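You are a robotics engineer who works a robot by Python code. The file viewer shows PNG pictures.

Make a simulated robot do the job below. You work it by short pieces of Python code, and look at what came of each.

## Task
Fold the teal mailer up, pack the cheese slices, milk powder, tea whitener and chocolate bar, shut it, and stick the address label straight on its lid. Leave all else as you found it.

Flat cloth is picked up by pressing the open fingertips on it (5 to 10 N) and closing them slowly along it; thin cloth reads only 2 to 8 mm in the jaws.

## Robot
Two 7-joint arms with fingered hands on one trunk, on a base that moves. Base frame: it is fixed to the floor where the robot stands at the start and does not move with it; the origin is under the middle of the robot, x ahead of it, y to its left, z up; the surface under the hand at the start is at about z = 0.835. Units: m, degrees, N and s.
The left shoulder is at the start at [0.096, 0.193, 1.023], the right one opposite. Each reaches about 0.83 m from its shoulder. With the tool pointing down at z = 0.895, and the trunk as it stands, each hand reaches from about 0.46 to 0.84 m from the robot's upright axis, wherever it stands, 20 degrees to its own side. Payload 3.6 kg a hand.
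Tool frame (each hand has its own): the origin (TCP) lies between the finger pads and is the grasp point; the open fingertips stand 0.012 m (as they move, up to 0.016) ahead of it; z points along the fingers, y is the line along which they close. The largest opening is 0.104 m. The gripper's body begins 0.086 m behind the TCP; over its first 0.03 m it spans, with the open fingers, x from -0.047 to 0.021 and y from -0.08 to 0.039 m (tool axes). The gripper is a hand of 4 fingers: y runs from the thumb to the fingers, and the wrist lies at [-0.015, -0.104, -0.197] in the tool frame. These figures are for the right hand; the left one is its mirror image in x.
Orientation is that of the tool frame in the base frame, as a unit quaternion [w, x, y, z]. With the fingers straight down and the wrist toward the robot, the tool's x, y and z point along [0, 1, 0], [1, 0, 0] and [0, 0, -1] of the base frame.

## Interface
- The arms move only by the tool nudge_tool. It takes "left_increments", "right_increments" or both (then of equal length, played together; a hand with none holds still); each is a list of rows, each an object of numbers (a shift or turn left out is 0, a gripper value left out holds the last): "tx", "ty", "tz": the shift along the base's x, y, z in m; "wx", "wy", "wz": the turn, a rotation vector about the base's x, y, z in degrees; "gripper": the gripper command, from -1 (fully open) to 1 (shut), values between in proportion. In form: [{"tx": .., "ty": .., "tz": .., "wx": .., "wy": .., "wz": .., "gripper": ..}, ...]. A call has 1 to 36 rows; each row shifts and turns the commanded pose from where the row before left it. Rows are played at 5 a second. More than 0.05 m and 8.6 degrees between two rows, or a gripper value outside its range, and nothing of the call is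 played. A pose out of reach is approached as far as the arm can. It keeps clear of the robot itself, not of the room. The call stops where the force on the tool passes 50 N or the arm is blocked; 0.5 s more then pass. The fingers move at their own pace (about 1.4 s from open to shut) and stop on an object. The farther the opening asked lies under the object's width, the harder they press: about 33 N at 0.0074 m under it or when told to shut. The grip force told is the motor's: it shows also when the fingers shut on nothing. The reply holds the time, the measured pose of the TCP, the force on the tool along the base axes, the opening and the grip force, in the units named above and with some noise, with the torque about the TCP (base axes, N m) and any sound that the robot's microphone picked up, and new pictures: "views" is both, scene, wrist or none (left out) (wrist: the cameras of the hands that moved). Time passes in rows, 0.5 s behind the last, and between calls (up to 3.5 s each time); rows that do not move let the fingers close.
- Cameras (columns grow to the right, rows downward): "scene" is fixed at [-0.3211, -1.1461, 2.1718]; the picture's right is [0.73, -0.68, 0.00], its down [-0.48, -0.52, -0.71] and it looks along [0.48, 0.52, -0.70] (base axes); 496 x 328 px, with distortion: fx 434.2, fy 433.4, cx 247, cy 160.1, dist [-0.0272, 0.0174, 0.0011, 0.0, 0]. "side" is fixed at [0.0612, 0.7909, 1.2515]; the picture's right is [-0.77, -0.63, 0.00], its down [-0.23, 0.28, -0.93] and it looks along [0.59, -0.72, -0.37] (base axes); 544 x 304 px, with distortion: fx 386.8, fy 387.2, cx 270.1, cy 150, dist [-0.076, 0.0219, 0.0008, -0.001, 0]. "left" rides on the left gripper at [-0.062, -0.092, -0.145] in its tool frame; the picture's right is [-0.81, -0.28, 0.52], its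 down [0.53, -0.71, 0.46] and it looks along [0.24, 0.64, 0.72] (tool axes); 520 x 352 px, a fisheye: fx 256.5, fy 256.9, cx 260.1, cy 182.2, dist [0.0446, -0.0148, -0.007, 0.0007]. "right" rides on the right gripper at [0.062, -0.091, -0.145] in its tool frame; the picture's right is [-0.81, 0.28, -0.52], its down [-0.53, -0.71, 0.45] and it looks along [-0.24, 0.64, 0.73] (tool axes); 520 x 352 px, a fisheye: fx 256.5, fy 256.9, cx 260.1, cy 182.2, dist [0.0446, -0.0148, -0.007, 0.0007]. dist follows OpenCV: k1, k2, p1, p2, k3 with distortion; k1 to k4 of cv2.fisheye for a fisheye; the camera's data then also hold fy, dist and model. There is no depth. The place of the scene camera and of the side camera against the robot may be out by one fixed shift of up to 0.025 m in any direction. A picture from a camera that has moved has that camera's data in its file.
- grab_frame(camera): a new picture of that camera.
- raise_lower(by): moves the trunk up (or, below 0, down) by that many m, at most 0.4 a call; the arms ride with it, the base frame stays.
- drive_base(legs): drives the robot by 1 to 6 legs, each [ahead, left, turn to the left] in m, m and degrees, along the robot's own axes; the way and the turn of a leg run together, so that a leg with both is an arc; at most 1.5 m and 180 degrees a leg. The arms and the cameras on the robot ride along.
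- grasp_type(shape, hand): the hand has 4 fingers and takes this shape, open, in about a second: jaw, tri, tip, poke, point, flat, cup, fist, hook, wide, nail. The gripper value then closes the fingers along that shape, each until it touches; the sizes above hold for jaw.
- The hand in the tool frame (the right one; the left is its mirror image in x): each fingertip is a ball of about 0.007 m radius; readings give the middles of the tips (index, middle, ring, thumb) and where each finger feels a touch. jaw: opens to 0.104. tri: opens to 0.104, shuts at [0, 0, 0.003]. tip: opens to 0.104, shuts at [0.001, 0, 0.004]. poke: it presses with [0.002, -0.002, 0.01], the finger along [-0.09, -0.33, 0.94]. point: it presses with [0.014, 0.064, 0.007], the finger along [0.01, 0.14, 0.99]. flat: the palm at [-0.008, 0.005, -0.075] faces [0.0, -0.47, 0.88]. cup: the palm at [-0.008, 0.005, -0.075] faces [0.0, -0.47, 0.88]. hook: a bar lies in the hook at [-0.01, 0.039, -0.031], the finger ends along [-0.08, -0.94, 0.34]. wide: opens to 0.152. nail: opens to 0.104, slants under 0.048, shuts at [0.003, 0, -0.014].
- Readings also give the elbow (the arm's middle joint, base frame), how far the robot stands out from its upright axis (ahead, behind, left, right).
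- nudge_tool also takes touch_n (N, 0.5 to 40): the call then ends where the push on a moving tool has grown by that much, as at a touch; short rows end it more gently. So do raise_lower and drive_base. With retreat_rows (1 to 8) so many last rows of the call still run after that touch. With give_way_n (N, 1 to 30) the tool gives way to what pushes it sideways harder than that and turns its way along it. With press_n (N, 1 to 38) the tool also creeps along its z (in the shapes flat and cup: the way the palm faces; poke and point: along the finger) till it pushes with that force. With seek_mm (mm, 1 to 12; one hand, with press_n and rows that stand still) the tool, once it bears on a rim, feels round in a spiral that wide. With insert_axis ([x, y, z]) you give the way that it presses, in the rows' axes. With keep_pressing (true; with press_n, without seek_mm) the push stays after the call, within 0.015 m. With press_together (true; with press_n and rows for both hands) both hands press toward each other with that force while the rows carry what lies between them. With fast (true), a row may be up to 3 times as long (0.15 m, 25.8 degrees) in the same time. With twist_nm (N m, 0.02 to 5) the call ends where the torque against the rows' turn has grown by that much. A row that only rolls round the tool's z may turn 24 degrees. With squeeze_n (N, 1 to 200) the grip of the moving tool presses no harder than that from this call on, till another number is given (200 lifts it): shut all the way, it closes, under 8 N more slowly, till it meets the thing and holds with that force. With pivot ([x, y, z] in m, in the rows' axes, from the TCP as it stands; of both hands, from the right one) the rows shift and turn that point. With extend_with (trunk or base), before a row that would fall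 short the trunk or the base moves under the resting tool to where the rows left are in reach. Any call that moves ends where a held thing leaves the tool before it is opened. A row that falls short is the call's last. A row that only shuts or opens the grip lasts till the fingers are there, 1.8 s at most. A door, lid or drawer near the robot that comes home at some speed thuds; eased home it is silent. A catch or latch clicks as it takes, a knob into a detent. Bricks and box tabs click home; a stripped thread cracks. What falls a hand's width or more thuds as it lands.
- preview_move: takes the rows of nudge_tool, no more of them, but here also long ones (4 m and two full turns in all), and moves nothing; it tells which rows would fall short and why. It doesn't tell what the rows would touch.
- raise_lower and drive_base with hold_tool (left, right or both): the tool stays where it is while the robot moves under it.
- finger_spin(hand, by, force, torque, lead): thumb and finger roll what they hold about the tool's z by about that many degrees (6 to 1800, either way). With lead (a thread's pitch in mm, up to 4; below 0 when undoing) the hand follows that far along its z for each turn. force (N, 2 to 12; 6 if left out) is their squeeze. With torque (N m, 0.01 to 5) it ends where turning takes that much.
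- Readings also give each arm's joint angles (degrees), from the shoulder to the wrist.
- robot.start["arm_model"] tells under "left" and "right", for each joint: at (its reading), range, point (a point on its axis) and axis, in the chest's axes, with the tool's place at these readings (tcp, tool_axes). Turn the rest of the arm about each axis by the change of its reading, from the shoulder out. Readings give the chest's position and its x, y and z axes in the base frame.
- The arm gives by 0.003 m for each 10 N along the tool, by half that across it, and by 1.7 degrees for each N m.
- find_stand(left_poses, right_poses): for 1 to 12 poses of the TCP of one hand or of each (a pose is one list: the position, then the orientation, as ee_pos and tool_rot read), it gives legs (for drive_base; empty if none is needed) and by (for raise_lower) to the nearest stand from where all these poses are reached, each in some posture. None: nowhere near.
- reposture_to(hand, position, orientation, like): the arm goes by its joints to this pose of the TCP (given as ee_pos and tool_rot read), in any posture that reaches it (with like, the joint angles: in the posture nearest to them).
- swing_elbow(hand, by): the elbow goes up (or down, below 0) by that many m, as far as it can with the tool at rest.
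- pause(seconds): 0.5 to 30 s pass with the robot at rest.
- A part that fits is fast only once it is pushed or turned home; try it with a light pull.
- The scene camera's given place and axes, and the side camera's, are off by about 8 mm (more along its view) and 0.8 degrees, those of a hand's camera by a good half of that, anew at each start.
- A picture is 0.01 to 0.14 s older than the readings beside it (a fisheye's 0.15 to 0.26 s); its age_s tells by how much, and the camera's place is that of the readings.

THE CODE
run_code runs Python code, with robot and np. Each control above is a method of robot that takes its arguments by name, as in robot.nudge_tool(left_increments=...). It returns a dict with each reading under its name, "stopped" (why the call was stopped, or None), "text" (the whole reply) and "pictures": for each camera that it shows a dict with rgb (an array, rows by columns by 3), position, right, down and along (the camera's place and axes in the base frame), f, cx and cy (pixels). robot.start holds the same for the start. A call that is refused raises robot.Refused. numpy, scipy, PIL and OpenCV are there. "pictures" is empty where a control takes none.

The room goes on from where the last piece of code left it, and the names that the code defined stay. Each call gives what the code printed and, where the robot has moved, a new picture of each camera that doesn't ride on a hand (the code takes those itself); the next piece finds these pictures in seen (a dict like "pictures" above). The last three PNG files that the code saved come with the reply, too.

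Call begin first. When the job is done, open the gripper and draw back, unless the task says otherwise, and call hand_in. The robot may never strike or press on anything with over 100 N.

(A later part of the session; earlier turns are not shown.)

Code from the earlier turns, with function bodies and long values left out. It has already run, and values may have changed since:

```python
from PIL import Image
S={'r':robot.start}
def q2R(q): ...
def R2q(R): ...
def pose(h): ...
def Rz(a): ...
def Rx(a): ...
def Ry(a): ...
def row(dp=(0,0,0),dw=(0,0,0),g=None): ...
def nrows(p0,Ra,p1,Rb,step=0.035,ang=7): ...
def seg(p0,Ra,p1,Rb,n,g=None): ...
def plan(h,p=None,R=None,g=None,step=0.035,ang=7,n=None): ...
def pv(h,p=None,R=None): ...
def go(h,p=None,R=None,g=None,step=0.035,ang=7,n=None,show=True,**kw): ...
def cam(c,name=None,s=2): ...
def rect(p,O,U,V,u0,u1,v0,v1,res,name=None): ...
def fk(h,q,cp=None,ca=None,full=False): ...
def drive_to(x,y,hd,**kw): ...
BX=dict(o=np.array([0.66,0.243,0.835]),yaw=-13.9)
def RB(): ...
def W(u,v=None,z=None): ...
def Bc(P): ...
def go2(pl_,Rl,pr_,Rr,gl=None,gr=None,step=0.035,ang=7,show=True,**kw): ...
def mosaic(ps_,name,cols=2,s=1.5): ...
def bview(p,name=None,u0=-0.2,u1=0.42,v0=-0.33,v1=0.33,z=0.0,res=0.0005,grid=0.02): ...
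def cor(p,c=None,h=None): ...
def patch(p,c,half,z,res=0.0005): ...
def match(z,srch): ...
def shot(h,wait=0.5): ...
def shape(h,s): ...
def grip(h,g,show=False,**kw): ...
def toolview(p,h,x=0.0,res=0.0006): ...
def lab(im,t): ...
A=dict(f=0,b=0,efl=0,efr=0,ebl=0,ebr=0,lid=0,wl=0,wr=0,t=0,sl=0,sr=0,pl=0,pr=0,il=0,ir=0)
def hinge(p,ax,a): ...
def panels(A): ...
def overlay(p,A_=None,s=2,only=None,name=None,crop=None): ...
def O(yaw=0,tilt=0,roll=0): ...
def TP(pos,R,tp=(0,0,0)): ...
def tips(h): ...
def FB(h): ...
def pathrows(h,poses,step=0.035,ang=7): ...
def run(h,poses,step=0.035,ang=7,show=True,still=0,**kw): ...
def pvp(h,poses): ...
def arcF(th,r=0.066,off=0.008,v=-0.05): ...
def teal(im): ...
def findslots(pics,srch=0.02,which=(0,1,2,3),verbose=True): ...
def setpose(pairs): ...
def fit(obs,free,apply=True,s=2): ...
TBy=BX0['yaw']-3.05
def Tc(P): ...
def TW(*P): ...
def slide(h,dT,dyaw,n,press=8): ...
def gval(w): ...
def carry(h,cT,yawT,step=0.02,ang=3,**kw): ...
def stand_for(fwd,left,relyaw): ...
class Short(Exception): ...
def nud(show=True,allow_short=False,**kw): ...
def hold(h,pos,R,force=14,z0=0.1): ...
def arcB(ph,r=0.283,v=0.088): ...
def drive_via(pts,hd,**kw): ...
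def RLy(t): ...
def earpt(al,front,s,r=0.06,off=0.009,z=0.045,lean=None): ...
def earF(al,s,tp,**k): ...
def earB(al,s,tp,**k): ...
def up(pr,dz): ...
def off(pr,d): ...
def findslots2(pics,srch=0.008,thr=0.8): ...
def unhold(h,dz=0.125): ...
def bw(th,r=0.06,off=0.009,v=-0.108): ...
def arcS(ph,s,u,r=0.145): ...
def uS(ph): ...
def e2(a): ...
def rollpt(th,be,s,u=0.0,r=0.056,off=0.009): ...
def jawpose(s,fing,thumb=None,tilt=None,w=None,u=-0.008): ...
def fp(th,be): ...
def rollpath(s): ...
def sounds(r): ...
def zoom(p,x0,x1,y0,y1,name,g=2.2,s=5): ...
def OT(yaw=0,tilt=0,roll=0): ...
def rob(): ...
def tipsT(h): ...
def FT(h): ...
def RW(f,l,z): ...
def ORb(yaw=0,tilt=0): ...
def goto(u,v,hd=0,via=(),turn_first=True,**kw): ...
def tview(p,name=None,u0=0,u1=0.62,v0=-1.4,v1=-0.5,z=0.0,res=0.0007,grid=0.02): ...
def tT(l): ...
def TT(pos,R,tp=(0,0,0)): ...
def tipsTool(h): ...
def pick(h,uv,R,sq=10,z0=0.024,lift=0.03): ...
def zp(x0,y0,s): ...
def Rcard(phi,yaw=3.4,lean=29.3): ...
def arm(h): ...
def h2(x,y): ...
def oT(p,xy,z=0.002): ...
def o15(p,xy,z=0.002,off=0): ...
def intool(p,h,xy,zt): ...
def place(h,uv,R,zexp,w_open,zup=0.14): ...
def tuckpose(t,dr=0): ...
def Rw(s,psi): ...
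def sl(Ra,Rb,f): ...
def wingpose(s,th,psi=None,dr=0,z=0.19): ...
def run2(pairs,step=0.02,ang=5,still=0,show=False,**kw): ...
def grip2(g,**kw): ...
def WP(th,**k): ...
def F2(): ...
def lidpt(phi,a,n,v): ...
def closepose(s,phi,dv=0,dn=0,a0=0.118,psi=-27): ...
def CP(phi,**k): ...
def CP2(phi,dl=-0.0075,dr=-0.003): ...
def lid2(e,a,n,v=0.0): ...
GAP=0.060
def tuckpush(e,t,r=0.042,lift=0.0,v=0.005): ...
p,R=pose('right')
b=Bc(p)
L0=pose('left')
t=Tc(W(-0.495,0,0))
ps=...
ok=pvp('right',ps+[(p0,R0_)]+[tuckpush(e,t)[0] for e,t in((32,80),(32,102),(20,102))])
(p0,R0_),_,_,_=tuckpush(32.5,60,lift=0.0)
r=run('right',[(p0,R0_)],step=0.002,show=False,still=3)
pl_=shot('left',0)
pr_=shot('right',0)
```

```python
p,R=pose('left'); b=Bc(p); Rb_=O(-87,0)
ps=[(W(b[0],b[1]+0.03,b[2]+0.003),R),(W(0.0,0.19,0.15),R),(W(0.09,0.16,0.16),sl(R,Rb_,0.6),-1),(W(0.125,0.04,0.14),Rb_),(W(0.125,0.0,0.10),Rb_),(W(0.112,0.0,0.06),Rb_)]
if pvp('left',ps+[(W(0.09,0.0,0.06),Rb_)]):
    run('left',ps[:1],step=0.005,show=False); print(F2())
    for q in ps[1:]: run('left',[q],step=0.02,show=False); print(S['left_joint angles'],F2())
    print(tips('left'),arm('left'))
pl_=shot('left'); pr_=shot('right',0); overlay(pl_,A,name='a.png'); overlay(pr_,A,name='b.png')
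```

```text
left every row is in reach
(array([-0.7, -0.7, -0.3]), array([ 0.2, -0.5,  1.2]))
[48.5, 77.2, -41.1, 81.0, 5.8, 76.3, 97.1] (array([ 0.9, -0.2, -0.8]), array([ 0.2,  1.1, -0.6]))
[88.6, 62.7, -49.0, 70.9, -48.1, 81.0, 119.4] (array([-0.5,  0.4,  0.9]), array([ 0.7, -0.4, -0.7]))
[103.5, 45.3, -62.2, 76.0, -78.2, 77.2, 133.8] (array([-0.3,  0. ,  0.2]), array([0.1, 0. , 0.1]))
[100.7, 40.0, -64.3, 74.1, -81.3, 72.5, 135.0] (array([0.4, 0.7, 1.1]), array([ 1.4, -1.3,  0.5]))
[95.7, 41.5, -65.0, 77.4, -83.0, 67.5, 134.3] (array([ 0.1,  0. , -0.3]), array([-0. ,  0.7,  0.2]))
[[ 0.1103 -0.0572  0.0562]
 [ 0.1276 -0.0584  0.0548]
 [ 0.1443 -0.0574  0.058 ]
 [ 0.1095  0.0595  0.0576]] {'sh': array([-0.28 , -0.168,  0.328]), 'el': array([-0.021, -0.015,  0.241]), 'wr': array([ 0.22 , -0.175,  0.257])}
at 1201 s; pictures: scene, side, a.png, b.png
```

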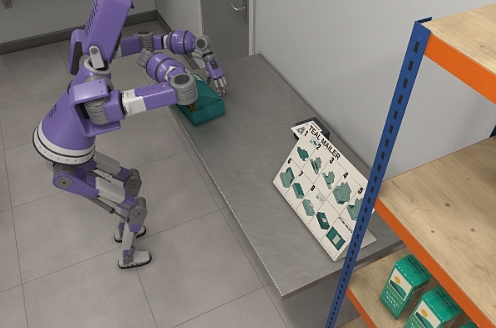

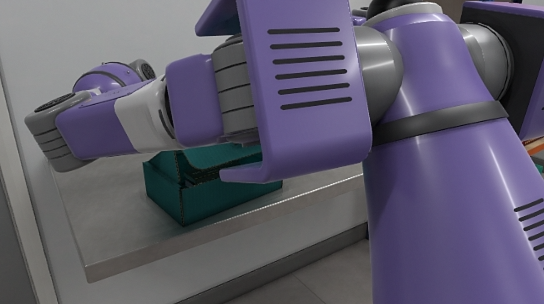

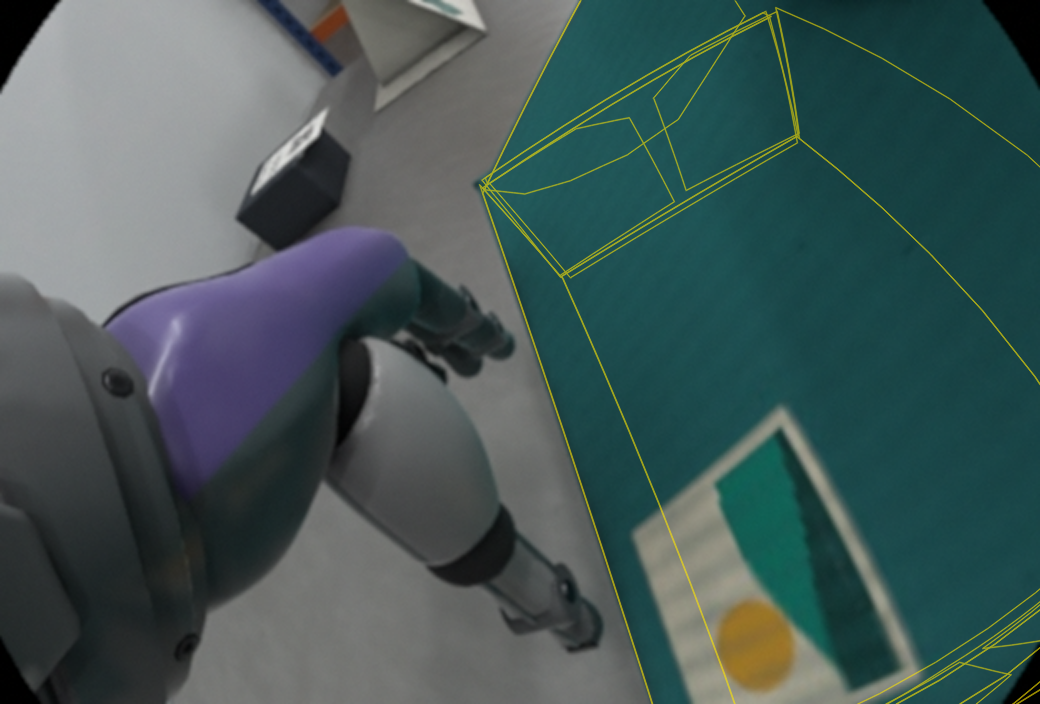

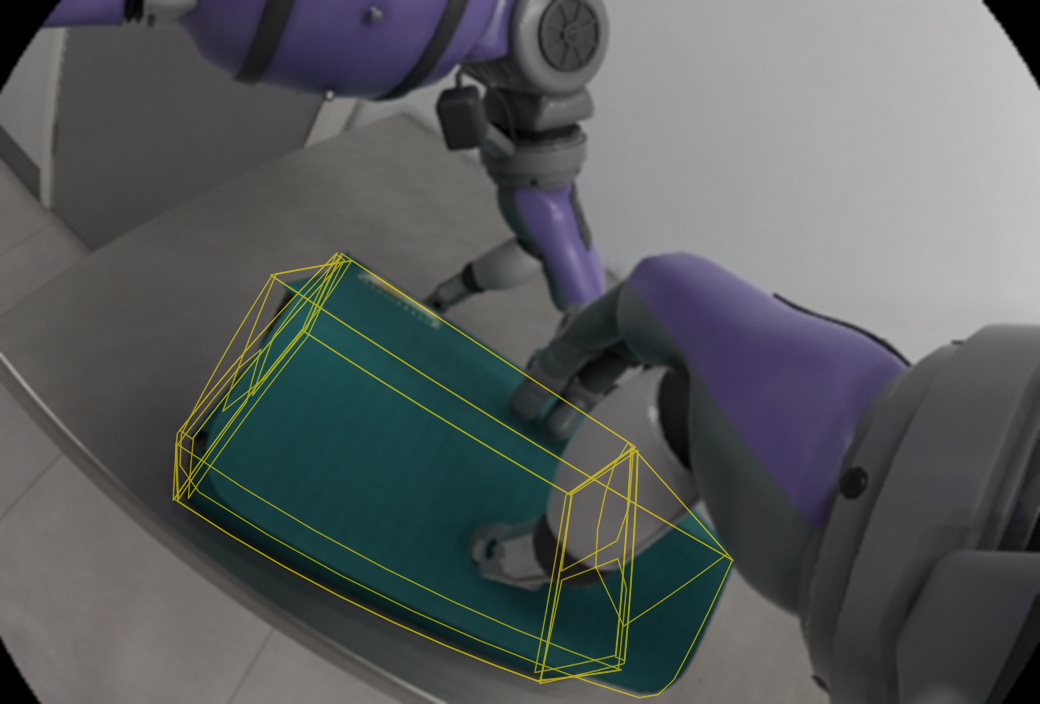

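```python
r=run('left',[(W(0.0965,0.0,0.06),Rb_)],step=0.002,show=False,still=2); print(F2(),r.get('left_touch'),tips('left')[:,0])
for ts in ((64,68,72,76,80),(83,86,89,92)):
    r=run('right',[tuckpush(32,t)[0] for t in ts],step=0.002,ang=2,show=False,still=3); print(ts[-1],F2(),r.get('left_touch'),r.get('right_touch'),tips('right')[[0,3]].tolist(),S['right_grip_width'])
pl_=shot('left',0); pr_=shot('right',0); overlay(pl_,dict(A,t=92),name='a.png'); overlay(pr_,dict(A,t=92),name='b.png')
```

```text
(array([ 0.8, -0.6, -0.6]), array([ 0.6, -0.1,  1.1])) [[-0.0149, 0.0489, -0.0223], None, None, [-0.009, -0.0542, -0.0215]] [0.0935 0.1103 0.1271 0.0931]
80 (array([1.1, 0.1, 0.1]), array([-2.1, -0.2,  1.3])) [[-0.015, 0.0469, -0.0198], None, None, [-0.0102, -0.0567, -0.0207]] [None, None, None, [-0.0011, -0.0304, 0.0088]] [[-0.02972897498706875, 0.011109879273509378, 0.15995333142082047], [-0.08812837947740743, 0.005237764895493859, 0.13951494039057244]] 0.0465
92 (array([2. , 0.7, 0.3]), array([-2.6,  0.2,  1.6])) [[-0.0152, 0.0523, -0.0203], None, None, [-0.0092, -0.0558, -0.0211]] [None, None, None, [-0.0001, -0.0272, 0.0071]] [[-0.026541993383723688, 0.01081286084124403, 0.15915280020479294], [-0.08232109439919234, 0.0045560614324389745, 0.13442701708141913]] 0.0465
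at 1211 s; pictures: scene, side, a.png, b.png
```

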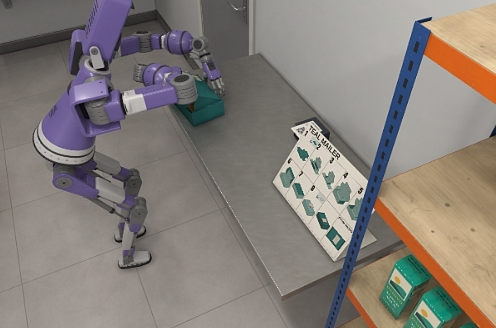

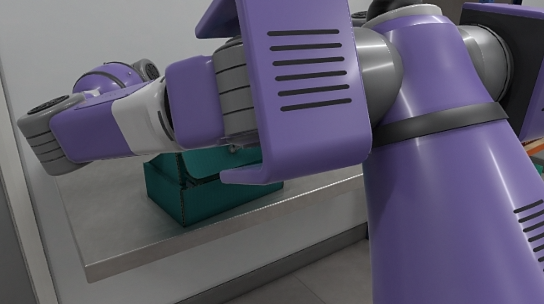

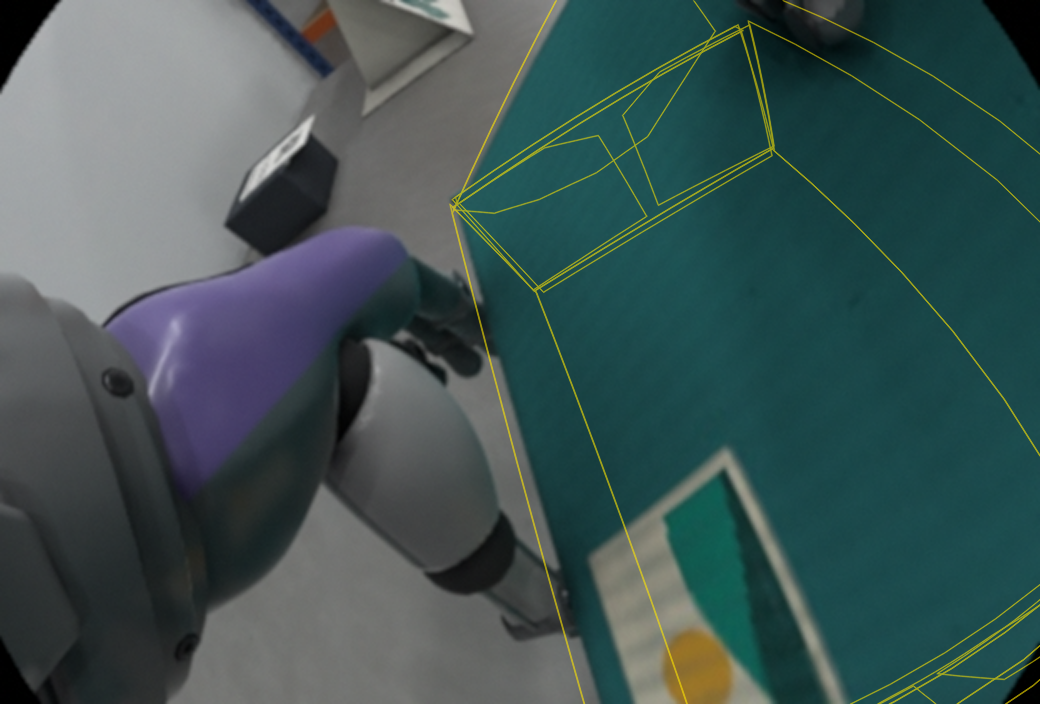

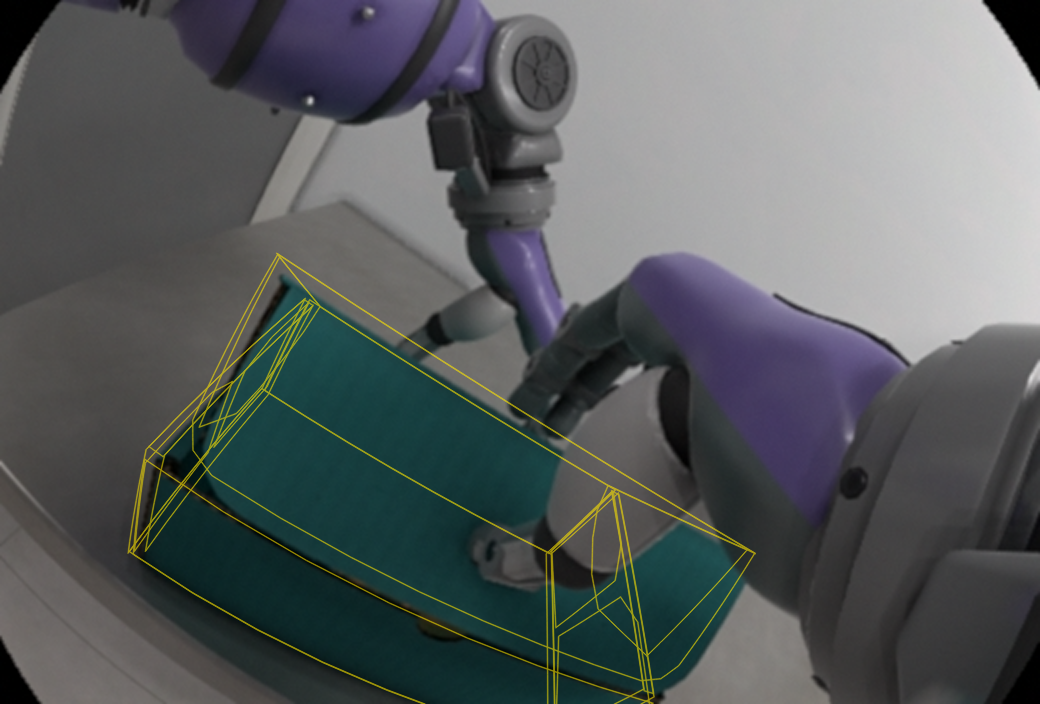

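```python
zoom(pr_,55,400,120,352,'a.png',g=2.0,s=4)
ps_=shot('side',0); zoom(ps_,130,300,120,240,'b.png',g=2.0,s=7)
obs=[(pr_,'lid',1,None,(283,275)),(pr_,'t',3,4,(250,512)),(pr_,'t',3,4,(540,650)),(pr_,'f',1,None,(155,466)),(pr_,'f',1,2,(300,550)),(pr_,'f',1,2,(560,668)),(pr_,'base',0,None,(0,0))][:-1]
obs+=[(pl_,'lid',0,3,(507,380)),(pl_,'lid',0,3,(578,620))]
A['t']=92
fit(obs,['u','yaw','lid','t'],apply=False)
```

```text
{'u': np.float64(-0.6), 'yaw': np.float64(1.7), 'lid': np.float64(60.9), 't': np.float64(92.6)} res [-6.7 -4.3 -0.9  1.1 -5.7  1.8 -5.4 -1.3  5.7  4. ]
at 1213 s; pictures: a.png, b.png
```

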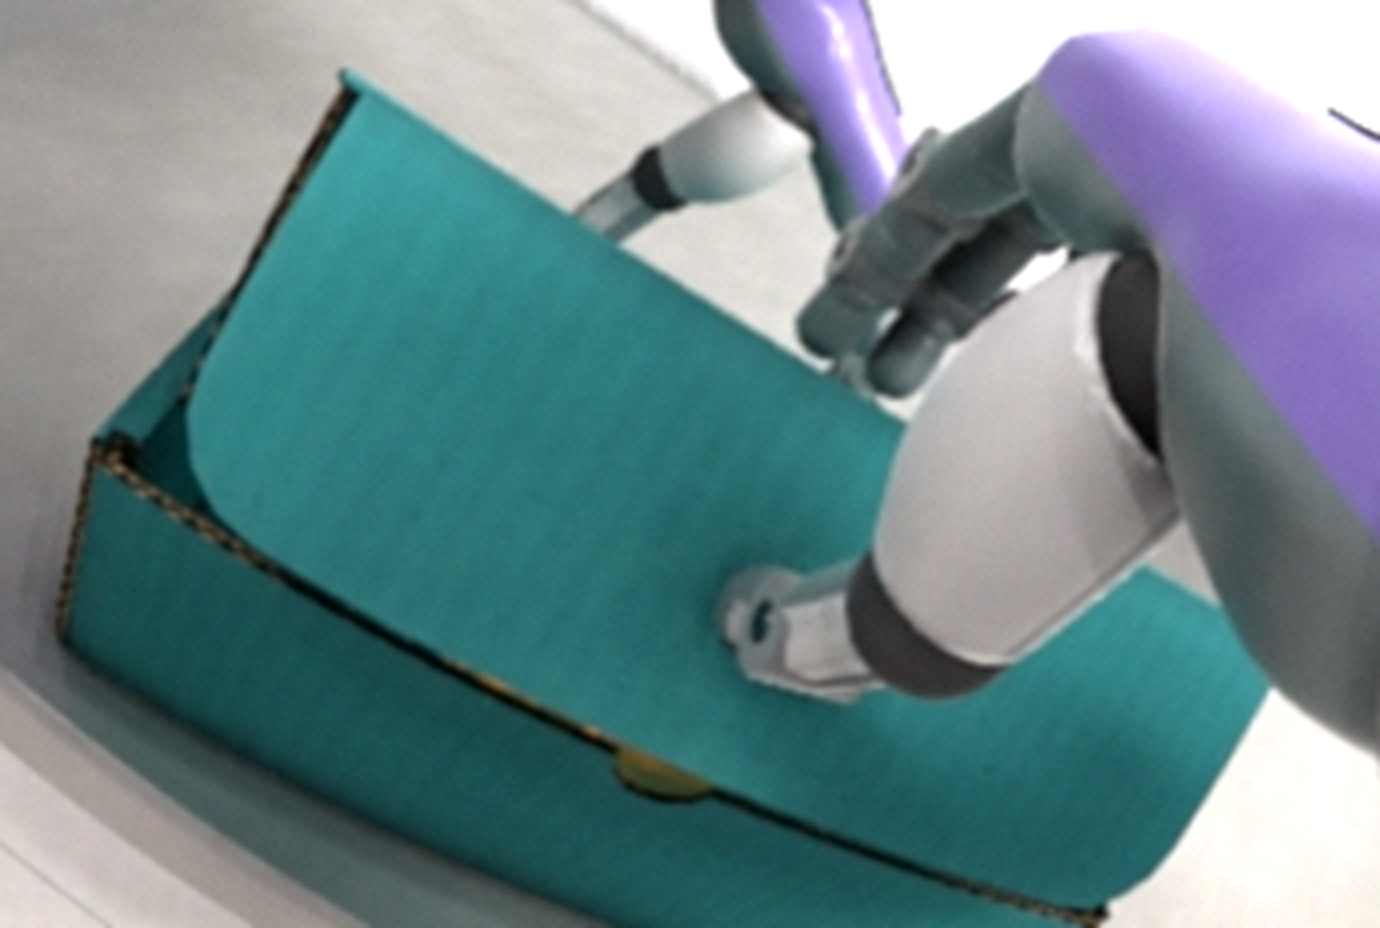

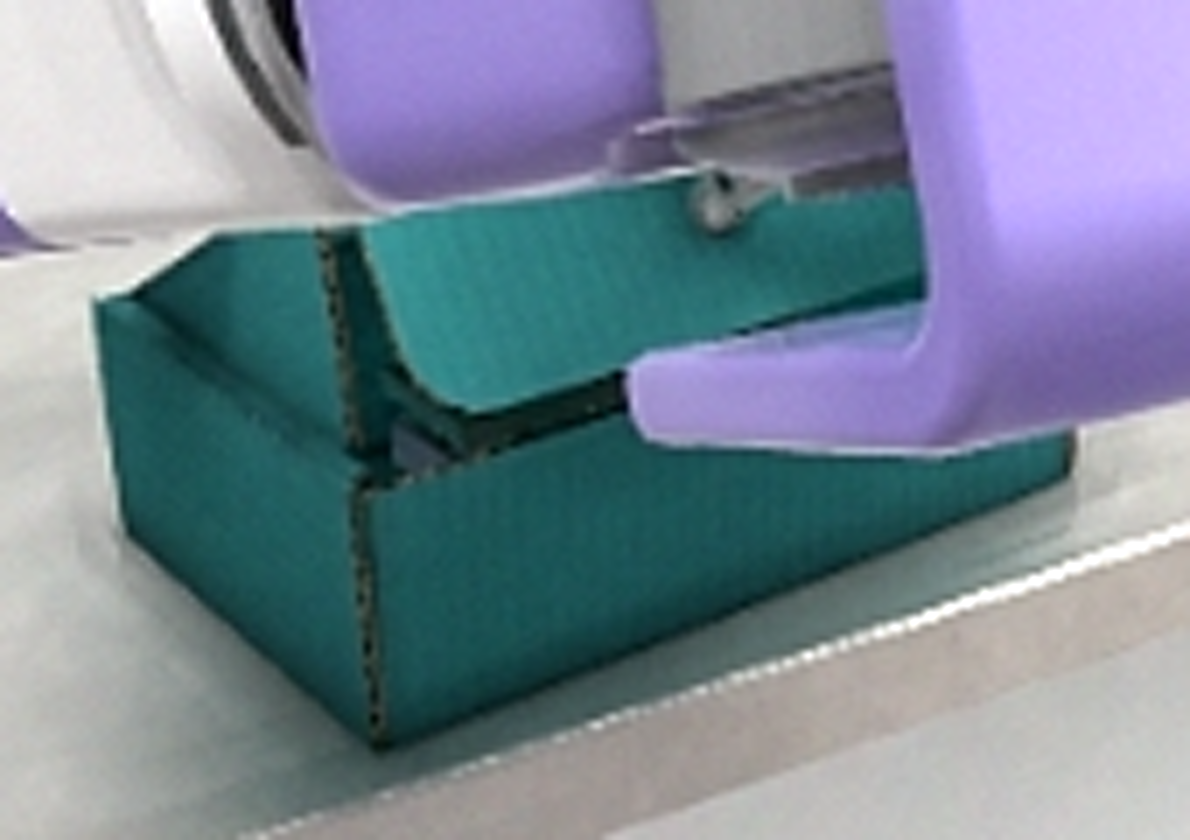

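```python
r=run('right',[tuckpush(32,t)[0] for t in (95,98,100)],step=0.002,ang=2,show=False,still=3); print(F2(),r.get('left_touch'),r.get('right_touch'))
pr_=shot('right',0); ps_=shot('side',0)
zoom(pr_,55,400,120,352,'a.png',g=2.0,s=4); zoom(ps_,130,300,120,240,'b.png',g=2.0,s=7)
def look3():
    global pr_,ps_
    pr_=shot('right',0); ps_=shot('side',0)
    zoom(pr_,55,400,120,352,'a.png',g=2.0,s=3); zoom(ps_,130,300,120,240,'b.png',g=2.0,s=6)
```

```text
(array([ 3. , -0.8,  0.5]), array([-3.6,  0.2,  2.3])) [[-0.0136, 0.047, -0.0201], None, None, [-0.0086, -0.0559, -0.0216]] [None, None, None, [0.0004, -0.0272, 0.0079]]
at 1218 s; pictures: scene, side, a.png, b.png
```

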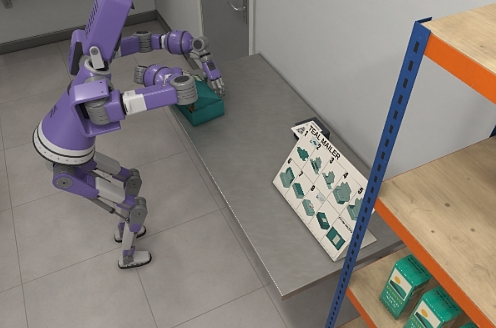

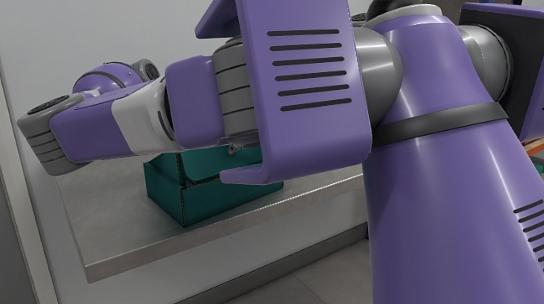

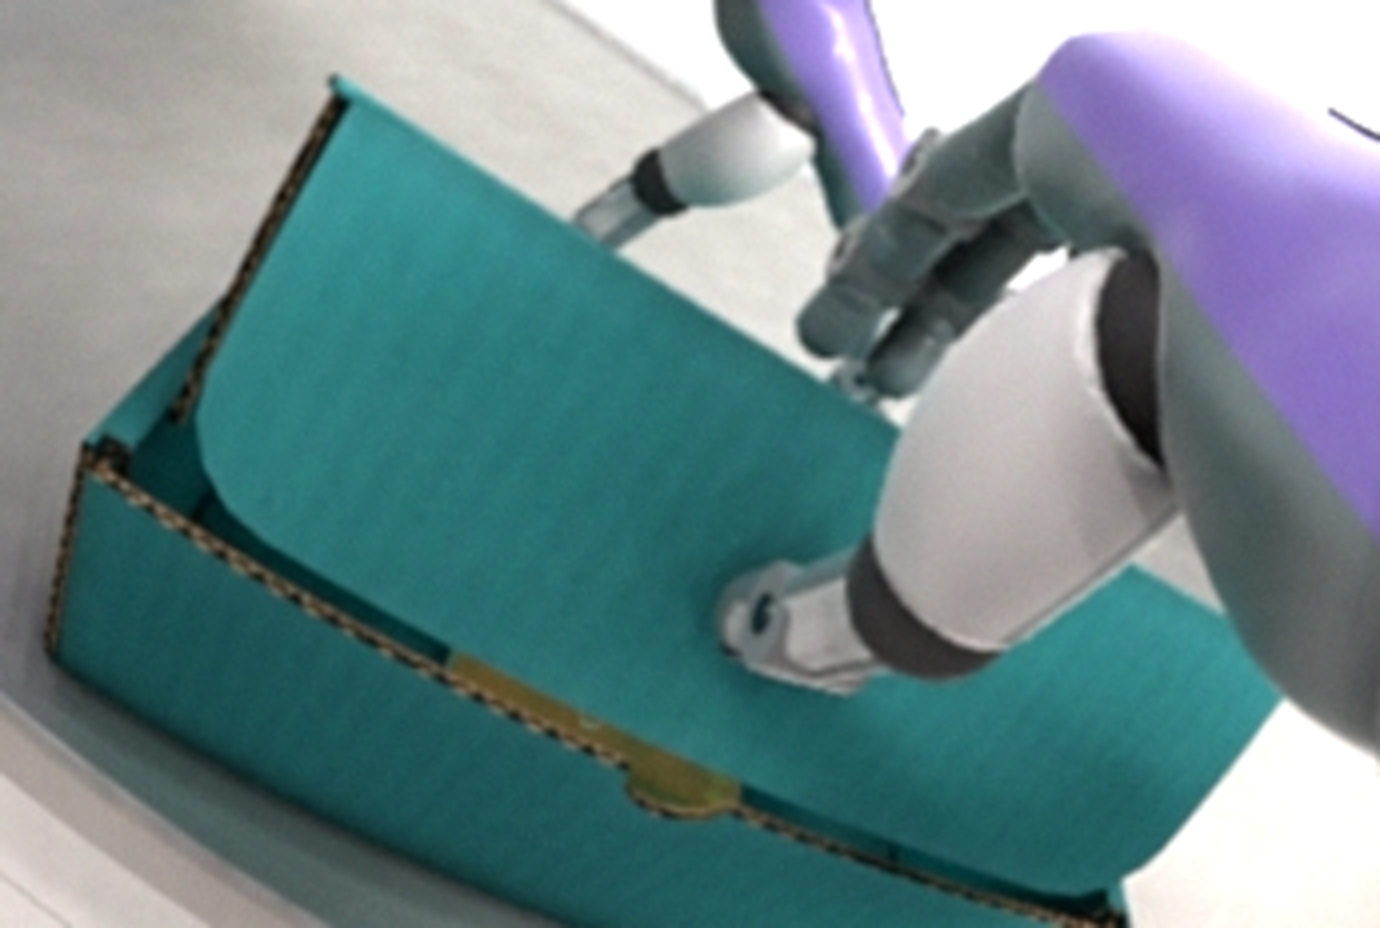

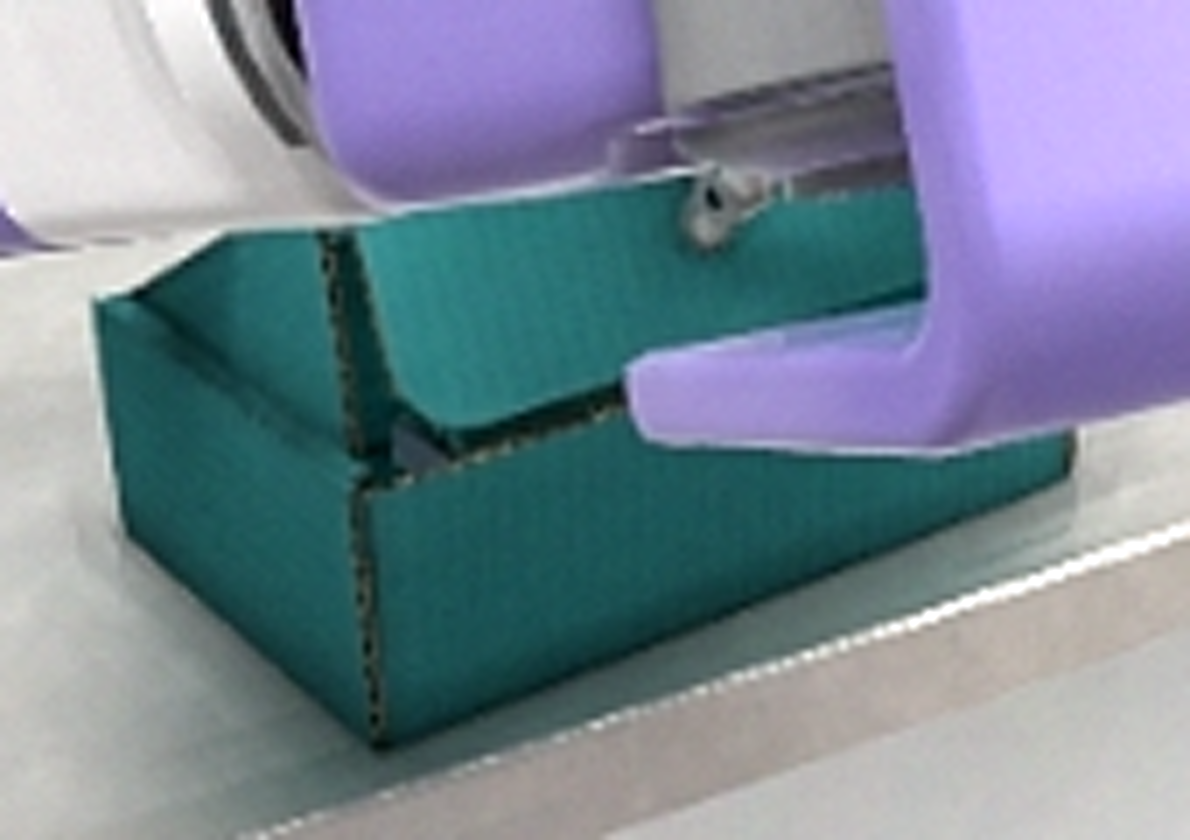

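```python
r=run('right',[tuckpush(e,t)[0] for e,t in ((32,103),(32,105),(31,105),(30,105),(29,105),(28,105))],step=0.002,ang=2,show=False,still=3); print(F2(),r.get('left_touch'),r.get('right_touch'))
look3()
```

```text
(array([ 3.1, -1.4, -0.3]), array([-3.1,  0.5,  2.2])) [[-0.0145, 0.046, -0.0203], None, None, [-0.0101, -0.0557, -0.0214]] [None, None, None, [-0.0009, -0.0262, 0.0073]]
at 1224 s; pictures: scene, side, a.png, b.png
```

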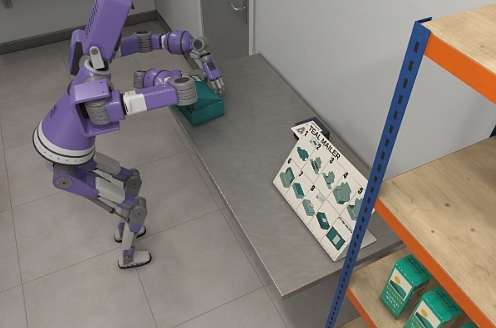

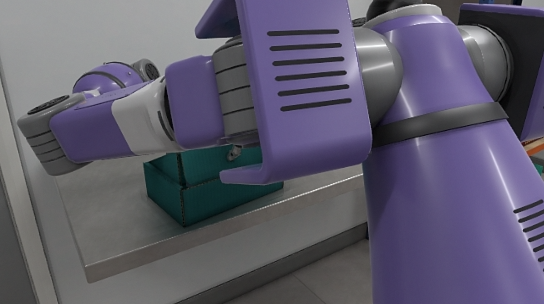

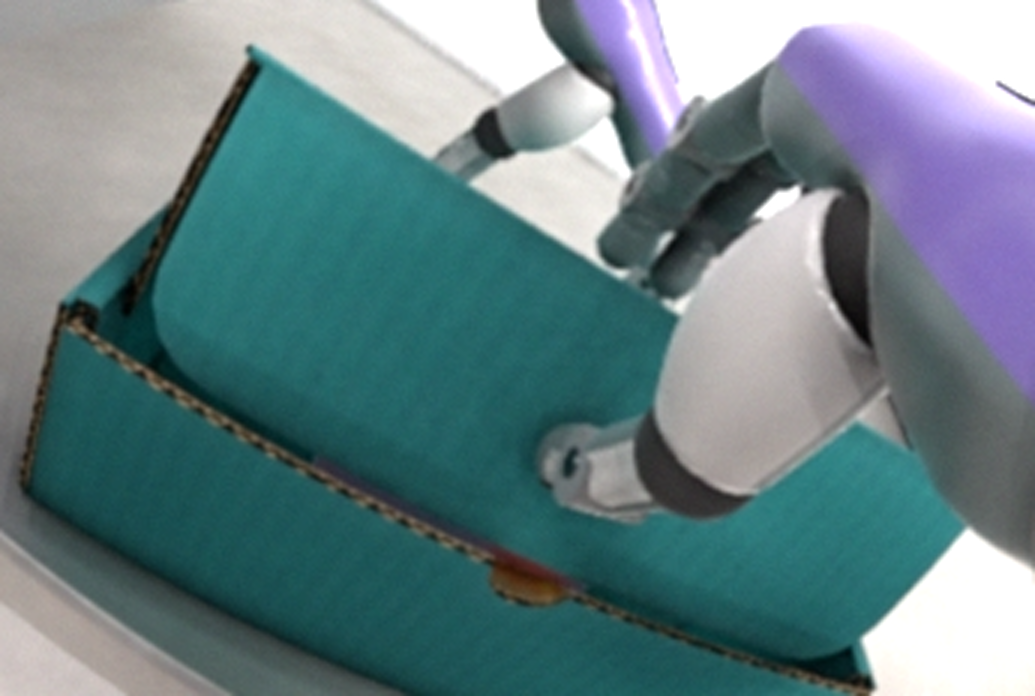

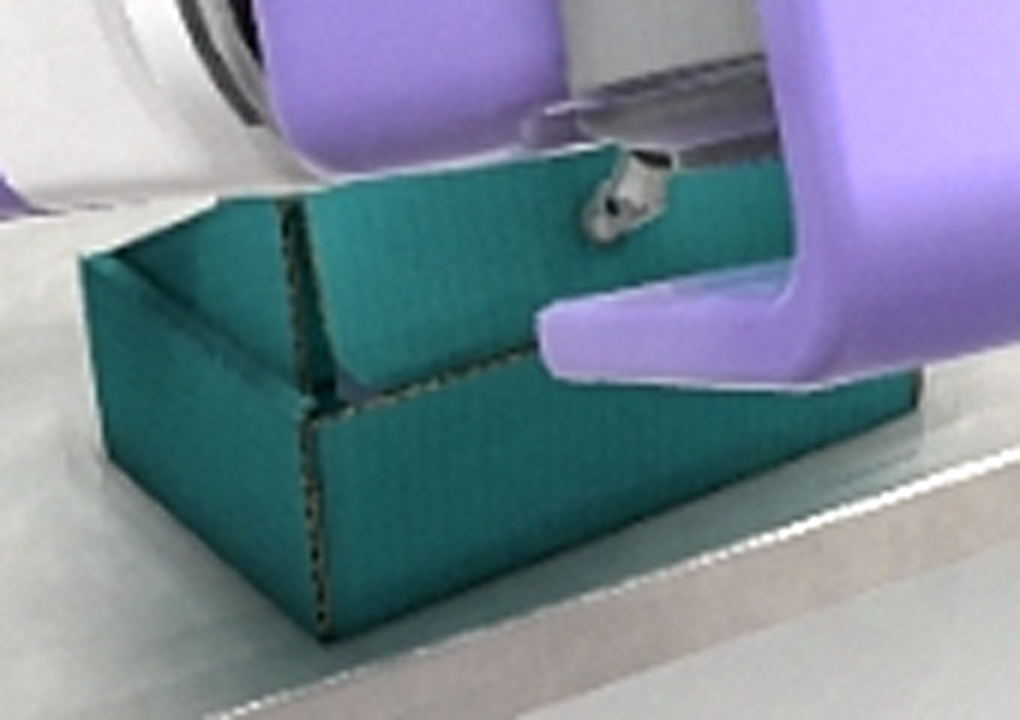

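```python
r=run('right',[tuckpush(e,t)[0] for e,t in ((27,105),(26,105),(25,104),(24,103),(23,102),(22,101),(21,100))],step=0.002,ang=2,show=False,still=3); print(F2(),r.get('left_touch'),r.get('right_touch'),tips('right'))
look3()
```

```text
(array([ 1.6, -0.4,  0.2]), array([-0.9, -0.3,  2.4])) [None, None, None, [-0.0105, -0.056, -0.0208]] [[0.0055, 0.0244, 0.0065], [-0.0109, 0.0254, 0.0064], None, [-0.0002, -0.0262, 0.0082]] [[-0.0342  0.011   0.1333]
 [-0.0351 -0.006   0.134 ]
 [-0.0364 -0.0235  0.1382]
 [-0.0835  0.0049  0.0973]]
at 1230 s; pictures: scene, side, a.png, b.png
```

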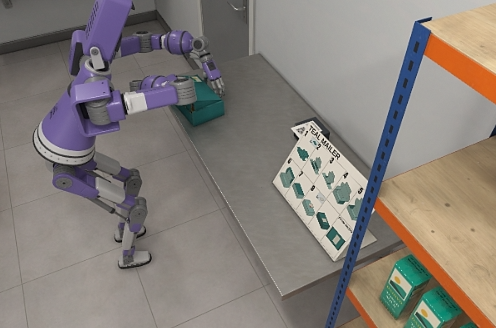

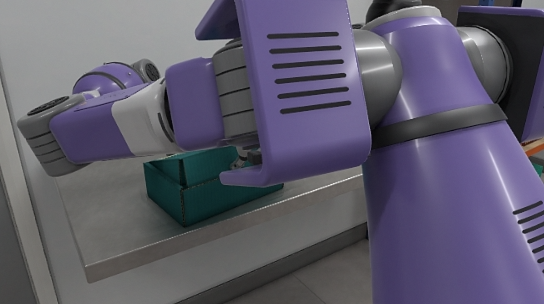

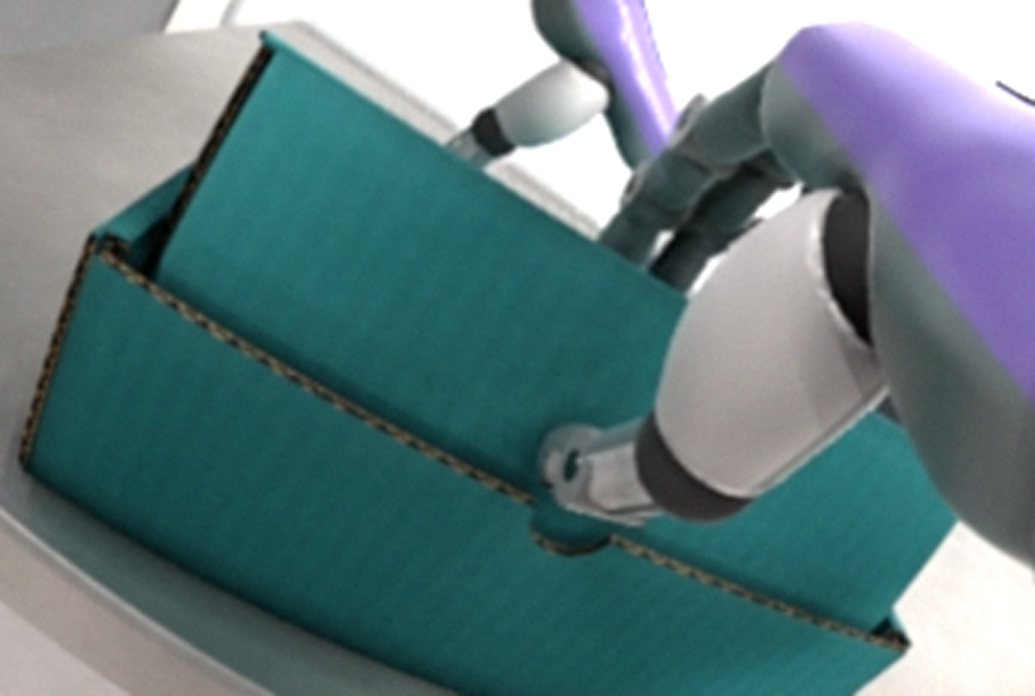

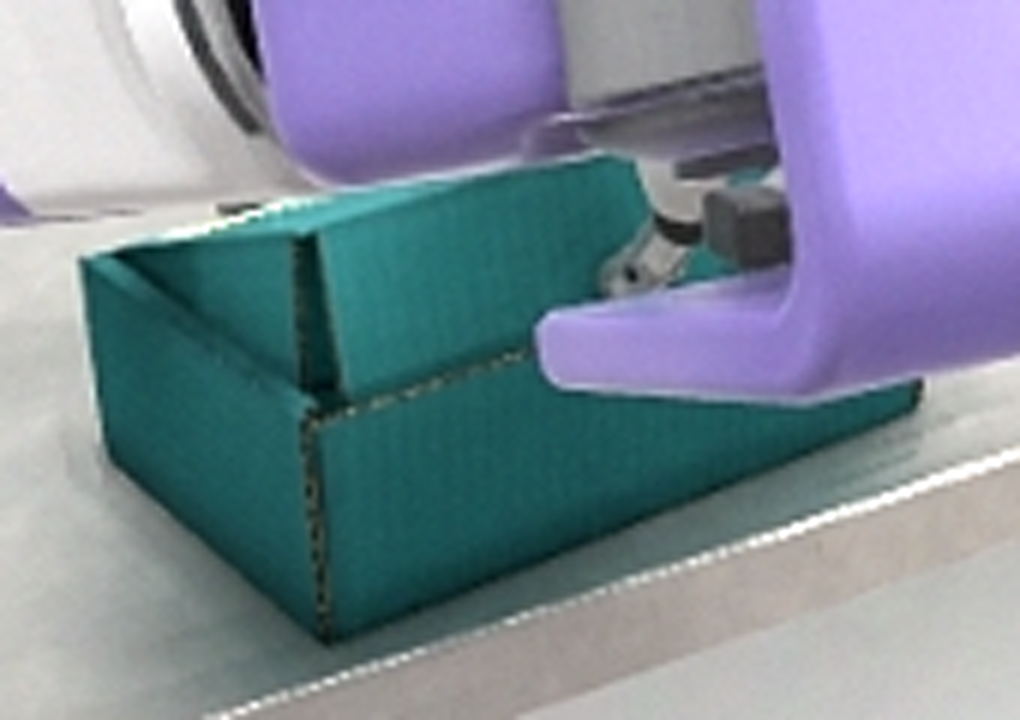

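```python
run('left',[(W(0.12,0.0,0.062),Rb_),(W(0.125,0.03,0.14),Rb_)],step=0.01,show=False); print(F2())
FT_=(0.0,0.030,0.004)
def lidpress(e,tilt=8,a=0.13):
    R=O(0,tilt); return (TP(lid2(e,a,-0.0085,0.005),R,FT_),R)
r=run('right',[lidpress(21,30),lidpress(20,20),lidpress(19,8)],step=0.003,ang=3,show=False,still=2); print(F2(),r.get('right_touch'))
for es in((17,15,13,11),(9,7,5,4)):
    r=run('right',[lidpress(e) for e in es],step=0.003,show=False,still=3); print(es[-1],F2(),r.get('right_touch'),sounds(r))
look3()
```

```text
(array([0.2, 0.7, 1. ]), array([0.4, 0.2, 0.4]))
(array([-0.4, -0.8,  0.7]), array([1.5, 0.4, 1.8])) [None, [-0.0119, 0.0284, 0.0125], None, None]
11 (array([-0.3,  0.1,  0.5]), array([-0.1, -0. ,  1.6])) [None, [-0.0085, 0.0291, 0.0122], None, None] []
4 (array([ 0.1, -0.2, -0.4]), array([-0.1, -0.9,  1.4])) [None, [-0.0086, 0.0277, 0.0122], None, None] []
at 1244 s; pictures: scene, side, a.png, b.png
```

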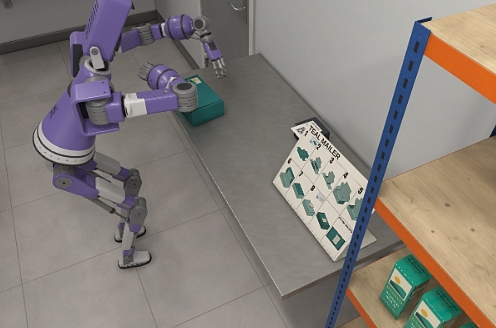

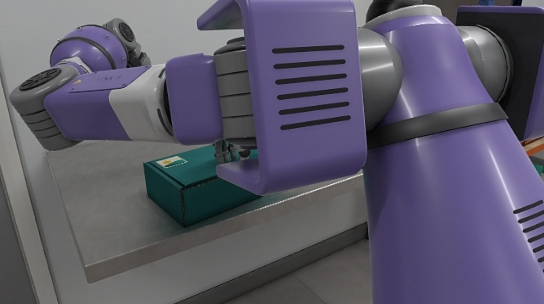

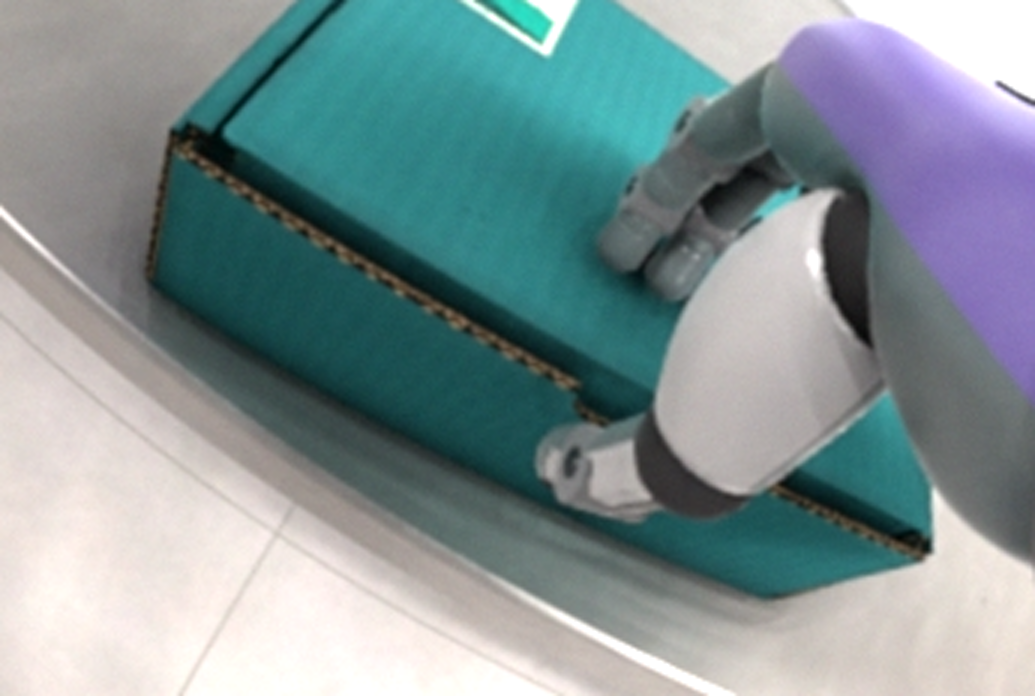

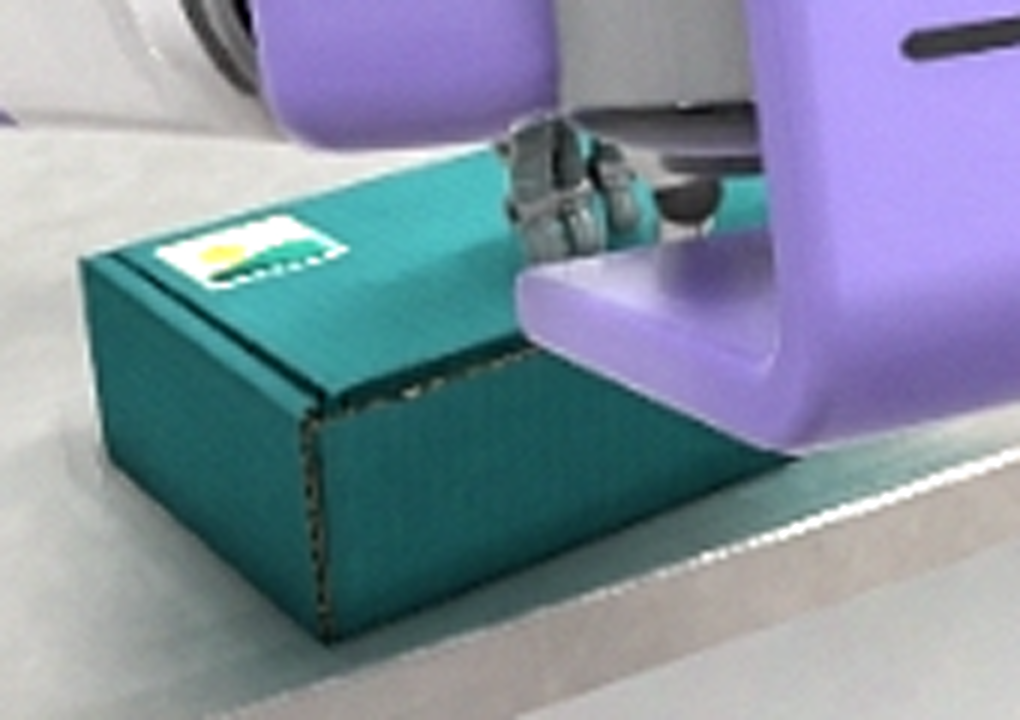

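```python
r=run('right',[lidpress(-4)],step=0.001,show=False,touch_n=5); print(r['stopped'],F2(),r.get('right_touch'),sounds(r),tips('right'))
r=nud(show=False,right_increments=[row()]*8); print(F2(),sounds(r),tips('right')[:,2])
look3(); Image.open('a.png').save('c.png')
p,R=pose('right')
r=run('right',[(p+[0,0,0.015],R)],step=0.001,show=False); print(F2(),r.get('right_touch'),sounds(r))
r=run('right',[(p+[0,0,0.05],R)],step=0.01,show=False,still=10)
look3()
```

```text
STOP stopped in row 14 (right hand): the force on the tool changed by as much as was asked; the commanded pose now lies on the row's line, as far along as the tool got
stopped in row 14 (right hand): the force on the tool changed by as much as was asked; the commanded pose now lies on the row's line, as far along as the tool got (array([ 0.6, -0.5, -0.1]), array([0.3, 0.4, 3.5])) [None, [-0.0091, 0.0284, 0.0122], None, None] [] [[-0.0461  0.0111  0.0879]
 [-0.0464 -0.0059  0.0888]
 [-0.0454 -0.0234  0.093 ]
 [-0.1067  0.0049  0.0809]]
(array([ 1.1, -0.1, -0.4]), array([-0.3, -0.3,  2.8])) [] [0.0875 0.0884 0.0926 0.0807]
(array([-0.1,  0.3,  0.2]), array([0.4, 0.2, 0.8])) None []
at 1261 s; pictures: scene, side, c.png, a.png, b.png
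```

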